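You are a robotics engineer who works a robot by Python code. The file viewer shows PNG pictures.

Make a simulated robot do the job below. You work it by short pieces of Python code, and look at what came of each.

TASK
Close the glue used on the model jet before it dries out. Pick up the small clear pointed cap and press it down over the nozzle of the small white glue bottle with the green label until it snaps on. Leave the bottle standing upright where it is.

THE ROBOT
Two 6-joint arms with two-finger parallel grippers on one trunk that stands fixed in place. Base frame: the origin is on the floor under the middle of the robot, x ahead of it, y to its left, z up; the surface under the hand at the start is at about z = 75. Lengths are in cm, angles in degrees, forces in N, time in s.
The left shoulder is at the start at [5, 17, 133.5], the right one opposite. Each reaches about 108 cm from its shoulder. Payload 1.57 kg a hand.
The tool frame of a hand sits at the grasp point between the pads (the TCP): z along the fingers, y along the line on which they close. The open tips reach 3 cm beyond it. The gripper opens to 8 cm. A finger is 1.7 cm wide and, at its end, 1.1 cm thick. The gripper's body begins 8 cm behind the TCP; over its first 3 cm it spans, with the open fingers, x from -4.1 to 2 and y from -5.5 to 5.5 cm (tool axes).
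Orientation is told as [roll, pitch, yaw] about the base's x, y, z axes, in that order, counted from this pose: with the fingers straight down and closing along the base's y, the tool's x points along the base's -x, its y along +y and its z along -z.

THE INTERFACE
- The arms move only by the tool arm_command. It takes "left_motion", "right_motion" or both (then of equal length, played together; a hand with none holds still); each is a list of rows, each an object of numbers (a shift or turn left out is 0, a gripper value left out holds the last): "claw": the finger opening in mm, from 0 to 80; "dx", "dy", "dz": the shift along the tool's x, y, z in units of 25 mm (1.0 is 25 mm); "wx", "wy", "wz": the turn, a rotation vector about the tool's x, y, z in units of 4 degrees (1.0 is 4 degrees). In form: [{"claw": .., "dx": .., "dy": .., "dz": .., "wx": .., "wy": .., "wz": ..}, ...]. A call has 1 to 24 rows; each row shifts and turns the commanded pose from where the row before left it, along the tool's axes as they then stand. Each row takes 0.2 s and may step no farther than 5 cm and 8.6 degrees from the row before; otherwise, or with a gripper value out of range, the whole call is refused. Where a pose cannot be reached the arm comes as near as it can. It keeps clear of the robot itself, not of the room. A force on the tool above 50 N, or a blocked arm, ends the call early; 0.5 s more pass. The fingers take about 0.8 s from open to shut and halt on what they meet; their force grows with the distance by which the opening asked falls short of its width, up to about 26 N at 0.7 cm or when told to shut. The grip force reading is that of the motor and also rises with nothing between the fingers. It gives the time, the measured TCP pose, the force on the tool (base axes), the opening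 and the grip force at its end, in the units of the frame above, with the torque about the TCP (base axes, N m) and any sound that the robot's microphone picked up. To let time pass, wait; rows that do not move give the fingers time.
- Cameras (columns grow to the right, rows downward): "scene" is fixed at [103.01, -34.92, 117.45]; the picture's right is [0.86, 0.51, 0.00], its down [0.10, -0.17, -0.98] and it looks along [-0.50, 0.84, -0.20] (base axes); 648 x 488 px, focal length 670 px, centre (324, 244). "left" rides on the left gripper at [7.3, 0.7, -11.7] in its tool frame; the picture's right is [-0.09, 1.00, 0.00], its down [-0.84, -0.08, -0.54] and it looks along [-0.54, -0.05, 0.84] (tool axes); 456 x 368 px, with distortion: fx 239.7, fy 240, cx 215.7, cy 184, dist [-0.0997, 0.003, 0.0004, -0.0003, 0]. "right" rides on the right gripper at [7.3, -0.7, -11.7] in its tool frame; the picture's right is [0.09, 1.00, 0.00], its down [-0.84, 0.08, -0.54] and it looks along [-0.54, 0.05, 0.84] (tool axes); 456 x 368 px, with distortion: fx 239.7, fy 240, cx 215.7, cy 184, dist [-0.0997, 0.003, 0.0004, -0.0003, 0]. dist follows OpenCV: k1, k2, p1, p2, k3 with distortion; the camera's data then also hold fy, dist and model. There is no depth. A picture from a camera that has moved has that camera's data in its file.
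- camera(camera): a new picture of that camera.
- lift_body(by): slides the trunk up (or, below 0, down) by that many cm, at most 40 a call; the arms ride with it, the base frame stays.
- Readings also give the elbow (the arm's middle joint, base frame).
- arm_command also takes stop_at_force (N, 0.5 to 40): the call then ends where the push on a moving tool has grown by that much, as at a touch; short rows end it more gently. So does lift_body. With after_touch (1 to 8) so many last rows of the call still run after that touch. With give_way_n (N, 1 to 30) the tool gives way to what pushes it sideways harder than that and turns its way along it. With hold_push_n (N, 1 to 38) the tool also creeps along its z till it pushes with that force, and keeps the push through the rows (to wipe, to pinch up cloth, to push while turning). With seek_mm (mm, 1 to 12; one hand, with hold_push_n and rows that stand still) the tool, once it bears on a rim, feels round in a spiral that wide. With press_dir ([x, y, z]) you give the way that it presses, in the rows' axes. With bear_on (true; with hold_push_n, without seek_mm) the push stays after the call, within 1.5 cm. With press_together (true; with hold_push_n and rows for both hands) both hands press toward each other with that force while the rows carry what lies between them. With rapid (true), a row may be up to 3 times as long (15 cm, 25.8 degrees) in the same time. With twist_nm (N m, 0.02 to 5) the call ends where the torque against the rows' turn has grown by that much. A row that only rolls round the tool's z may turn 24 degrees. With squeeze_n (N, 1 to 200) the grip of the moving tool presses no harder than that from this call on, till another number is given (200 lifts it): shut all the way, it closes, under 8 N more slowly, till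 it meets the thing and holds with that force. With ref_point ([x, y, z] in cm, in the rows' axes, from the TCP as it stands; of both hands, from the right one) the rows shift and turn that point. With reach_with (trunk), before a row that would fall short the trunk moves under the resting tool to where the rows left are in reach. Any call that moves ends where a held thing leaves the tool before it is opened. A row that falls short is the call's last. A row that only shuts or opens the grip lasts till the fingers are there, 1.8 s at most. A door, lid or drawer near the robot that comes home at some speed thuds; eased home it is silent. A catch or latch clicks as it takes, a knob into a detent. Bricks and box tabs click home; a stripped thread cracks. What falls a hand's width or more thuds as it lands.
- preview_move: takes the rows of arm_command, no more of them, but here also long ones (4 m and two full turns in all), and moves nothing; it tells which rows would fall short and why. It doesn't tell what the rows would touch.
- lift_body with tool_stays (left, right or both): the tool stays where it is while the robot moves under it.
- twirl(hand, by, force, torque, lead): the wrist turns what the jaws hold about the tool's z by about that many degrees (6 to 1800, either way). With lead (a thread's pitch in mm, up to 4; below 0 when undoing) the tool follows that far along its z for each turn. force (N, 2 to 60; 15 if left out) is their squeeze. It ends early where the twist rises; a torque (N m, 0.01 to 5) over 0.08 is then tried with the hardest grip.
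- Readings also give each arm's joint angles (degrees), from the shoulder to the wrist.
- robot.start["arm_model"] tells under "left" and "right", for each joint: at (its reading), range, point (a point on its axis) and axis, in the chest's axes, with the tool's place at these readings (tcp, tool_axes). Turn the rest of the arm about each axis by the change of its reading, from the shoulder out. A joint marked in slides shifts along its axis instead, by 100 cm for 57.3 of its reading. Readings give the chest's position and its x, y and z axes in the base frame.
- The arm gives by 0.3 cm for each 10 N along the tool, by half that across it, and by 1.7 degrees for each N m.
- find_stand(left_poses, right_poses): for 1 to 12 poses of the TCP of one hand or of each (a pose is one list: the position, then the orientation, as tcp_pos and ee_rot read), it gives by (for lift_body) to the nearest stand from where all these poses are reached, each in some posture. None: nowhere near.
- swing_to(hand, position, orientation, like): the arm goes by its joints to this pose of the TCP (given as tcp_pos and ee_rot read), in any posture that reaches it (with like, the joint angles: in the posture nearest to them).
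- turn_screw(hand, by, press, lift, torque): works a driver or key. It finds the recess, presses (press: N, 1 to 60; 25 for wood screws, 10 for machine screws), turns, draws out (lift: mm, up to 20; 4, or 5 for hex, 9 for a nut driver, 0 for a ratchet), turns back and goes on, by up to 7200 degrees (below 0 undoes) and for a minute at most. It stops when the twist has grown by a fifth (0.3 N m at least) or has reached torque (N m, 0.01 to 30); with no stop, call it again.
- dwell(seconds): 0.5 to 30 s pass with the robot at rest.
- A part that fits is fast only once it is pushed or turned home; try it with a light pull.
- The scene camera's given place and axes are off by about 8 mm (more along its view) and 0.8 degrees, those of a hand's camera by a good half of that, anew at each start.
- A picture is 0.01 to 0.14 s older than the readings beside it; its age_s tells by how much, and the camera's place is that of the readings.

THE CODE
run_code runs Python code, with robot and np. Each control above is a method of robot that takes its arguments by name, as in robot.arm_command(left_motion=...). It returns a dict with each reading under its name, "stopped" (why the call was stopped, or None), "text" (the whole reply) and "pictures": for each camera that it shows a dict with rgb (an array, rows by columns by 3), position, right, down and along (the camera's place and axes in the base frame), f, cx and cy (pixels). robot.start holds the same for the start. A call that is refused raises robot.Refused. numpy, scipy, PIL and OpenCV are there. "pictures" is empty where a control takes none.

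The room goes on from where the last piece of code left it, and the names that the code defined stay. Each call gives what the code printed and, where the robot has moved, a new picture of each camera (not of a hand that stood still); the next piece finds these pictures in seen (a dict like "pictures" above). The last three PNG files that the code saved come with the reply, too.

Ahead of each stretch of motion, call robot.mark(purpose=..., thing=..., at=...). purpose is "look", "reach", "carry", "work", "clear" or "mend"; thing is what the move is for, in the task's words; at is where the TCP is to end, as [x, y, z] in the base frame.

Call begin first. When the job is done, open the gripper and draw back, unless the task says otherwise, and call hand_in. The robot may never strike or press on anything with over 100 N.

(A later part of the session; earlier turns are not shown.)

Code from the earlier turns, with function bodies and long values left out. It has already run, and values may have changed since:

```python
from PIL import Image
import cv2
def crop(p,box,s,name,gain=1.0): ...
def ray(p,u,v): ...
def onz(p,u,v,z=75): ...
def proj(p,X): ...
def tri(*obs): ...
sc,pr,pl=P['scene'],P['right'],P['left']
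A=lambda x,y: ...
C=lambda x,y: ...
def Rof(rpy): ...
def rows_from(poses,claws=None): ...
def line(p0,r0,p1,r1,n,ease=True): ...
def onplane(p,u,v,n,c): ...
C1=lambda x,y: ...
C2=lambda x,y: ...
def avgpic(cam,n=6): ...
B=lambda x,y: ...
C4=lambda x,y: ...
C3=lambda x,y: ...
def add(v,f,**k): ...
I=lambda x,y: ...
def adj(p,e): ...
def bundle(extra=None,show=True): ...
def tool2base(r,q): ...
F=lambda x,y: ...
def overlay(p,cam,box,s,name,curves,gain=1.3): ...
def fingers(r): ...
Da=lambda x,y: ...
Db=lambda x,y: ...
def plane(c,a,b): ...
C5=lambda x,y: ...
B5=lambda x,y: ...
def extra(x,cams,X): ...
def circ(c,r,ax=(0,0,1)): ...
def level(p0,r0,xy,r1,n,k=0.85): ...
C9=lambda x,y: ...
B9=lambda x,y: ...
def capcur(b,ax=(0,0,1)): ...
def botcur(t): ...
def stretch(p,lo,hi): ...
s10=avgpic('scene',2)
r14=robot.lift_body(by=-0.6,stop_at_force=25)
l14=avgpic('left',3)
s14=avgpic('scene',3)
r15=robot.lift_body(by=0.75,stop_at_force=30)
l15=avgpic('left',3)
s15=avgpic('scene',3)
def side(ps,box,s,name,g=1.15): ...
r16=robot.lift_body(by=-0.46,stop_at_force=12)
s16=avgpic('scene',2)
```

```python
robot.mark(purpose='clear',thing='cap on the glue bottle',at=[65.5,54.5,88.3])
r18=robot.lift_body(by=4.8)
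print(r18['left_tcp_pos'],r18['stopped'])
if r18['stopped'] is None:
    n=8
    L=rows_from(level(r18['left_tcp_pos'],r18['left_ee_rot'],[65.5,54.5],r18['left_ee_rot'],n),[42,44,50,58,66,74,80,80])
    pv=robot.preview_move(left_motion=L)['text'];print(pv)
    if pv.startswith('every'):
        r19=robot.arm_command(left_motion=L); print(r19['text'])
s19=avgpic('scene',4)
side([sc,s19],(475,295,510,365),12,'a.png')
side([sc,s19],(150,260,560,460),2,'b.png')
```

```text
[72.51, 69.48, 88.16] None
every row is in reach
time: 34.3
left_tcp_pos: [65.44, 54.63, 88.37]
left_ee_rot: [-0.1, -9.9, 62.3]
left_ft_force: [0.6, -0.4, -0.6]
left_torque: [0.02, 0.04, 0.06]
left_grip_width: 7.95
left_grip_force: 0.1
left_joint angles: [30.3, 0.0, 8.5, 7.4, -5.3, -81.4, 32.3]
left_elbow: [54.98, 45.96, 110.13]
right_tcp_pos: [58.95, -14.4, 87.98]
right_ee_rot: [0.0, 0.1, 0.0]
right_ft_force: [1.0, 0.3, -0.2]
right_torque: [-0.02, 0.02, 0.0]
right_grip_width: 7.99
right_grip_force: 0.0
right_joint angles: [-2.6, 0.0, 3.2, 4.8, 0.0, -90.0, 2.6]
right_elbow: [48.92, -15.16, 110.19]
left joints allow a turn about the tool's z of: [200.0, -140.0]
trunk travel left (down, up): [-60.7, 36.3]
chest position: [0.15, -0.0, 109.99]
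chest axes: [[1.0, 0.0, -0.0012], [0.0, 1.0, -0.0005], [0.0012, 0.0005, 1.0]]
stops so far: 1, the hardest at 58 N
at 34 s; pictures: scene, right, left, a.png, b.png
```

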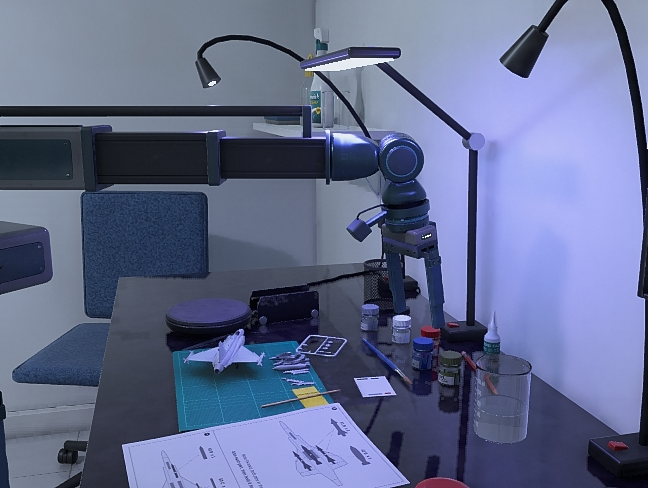

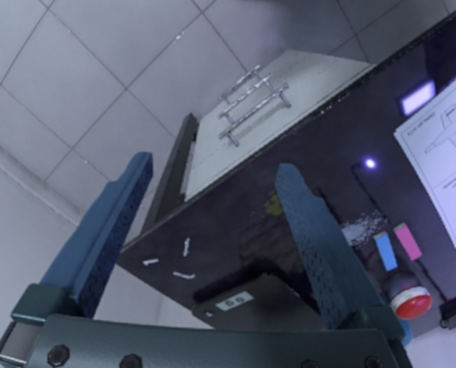

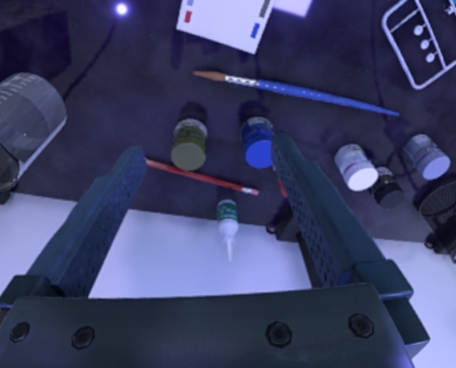

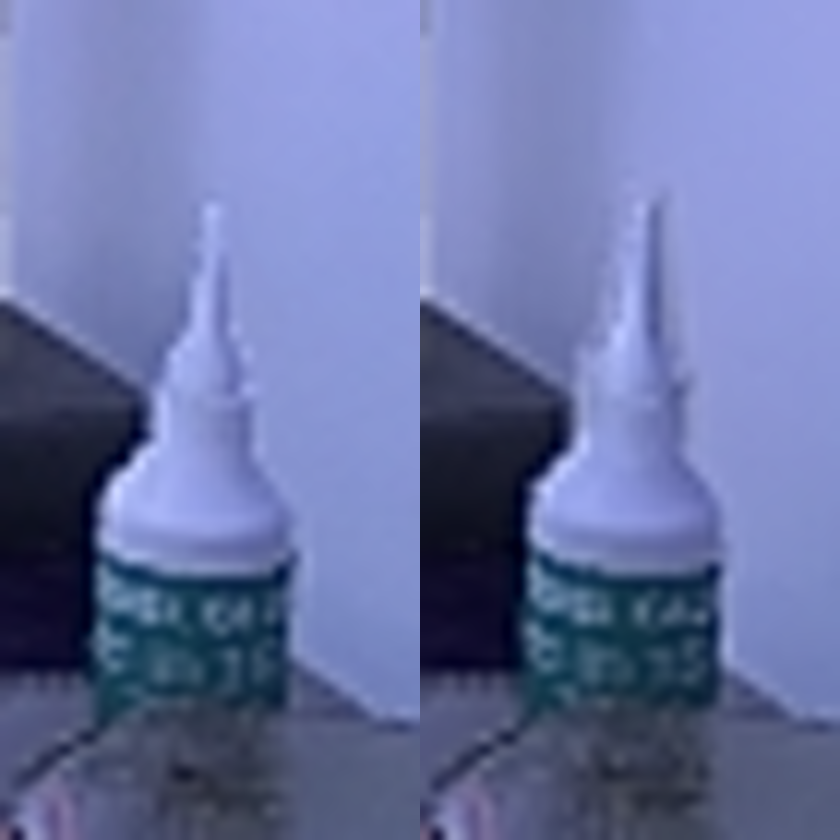

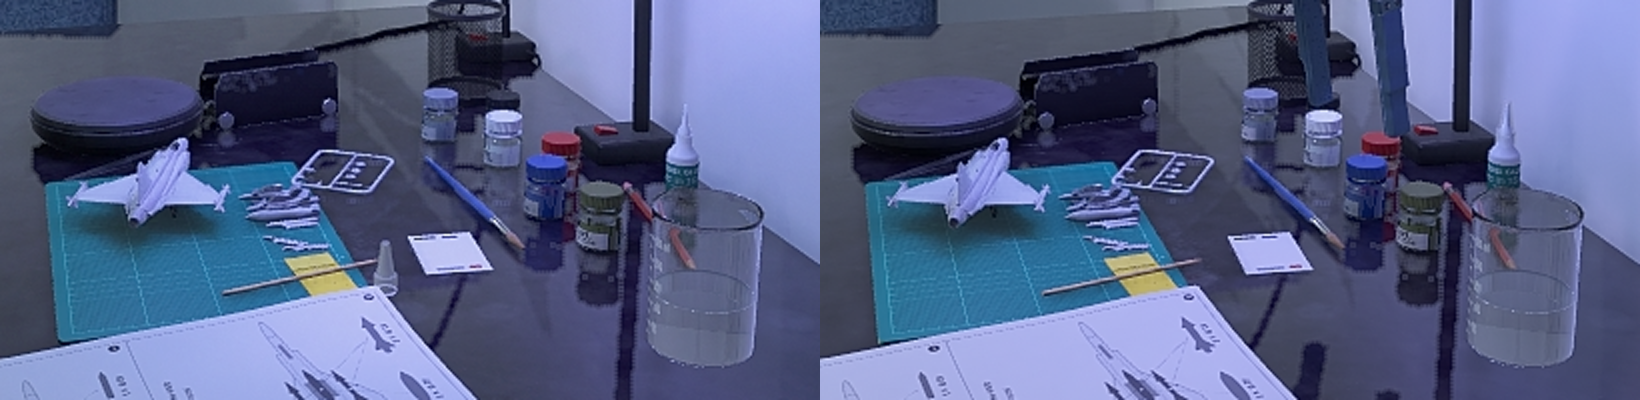

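Request:
hand_in()

```text
Handed in.
```

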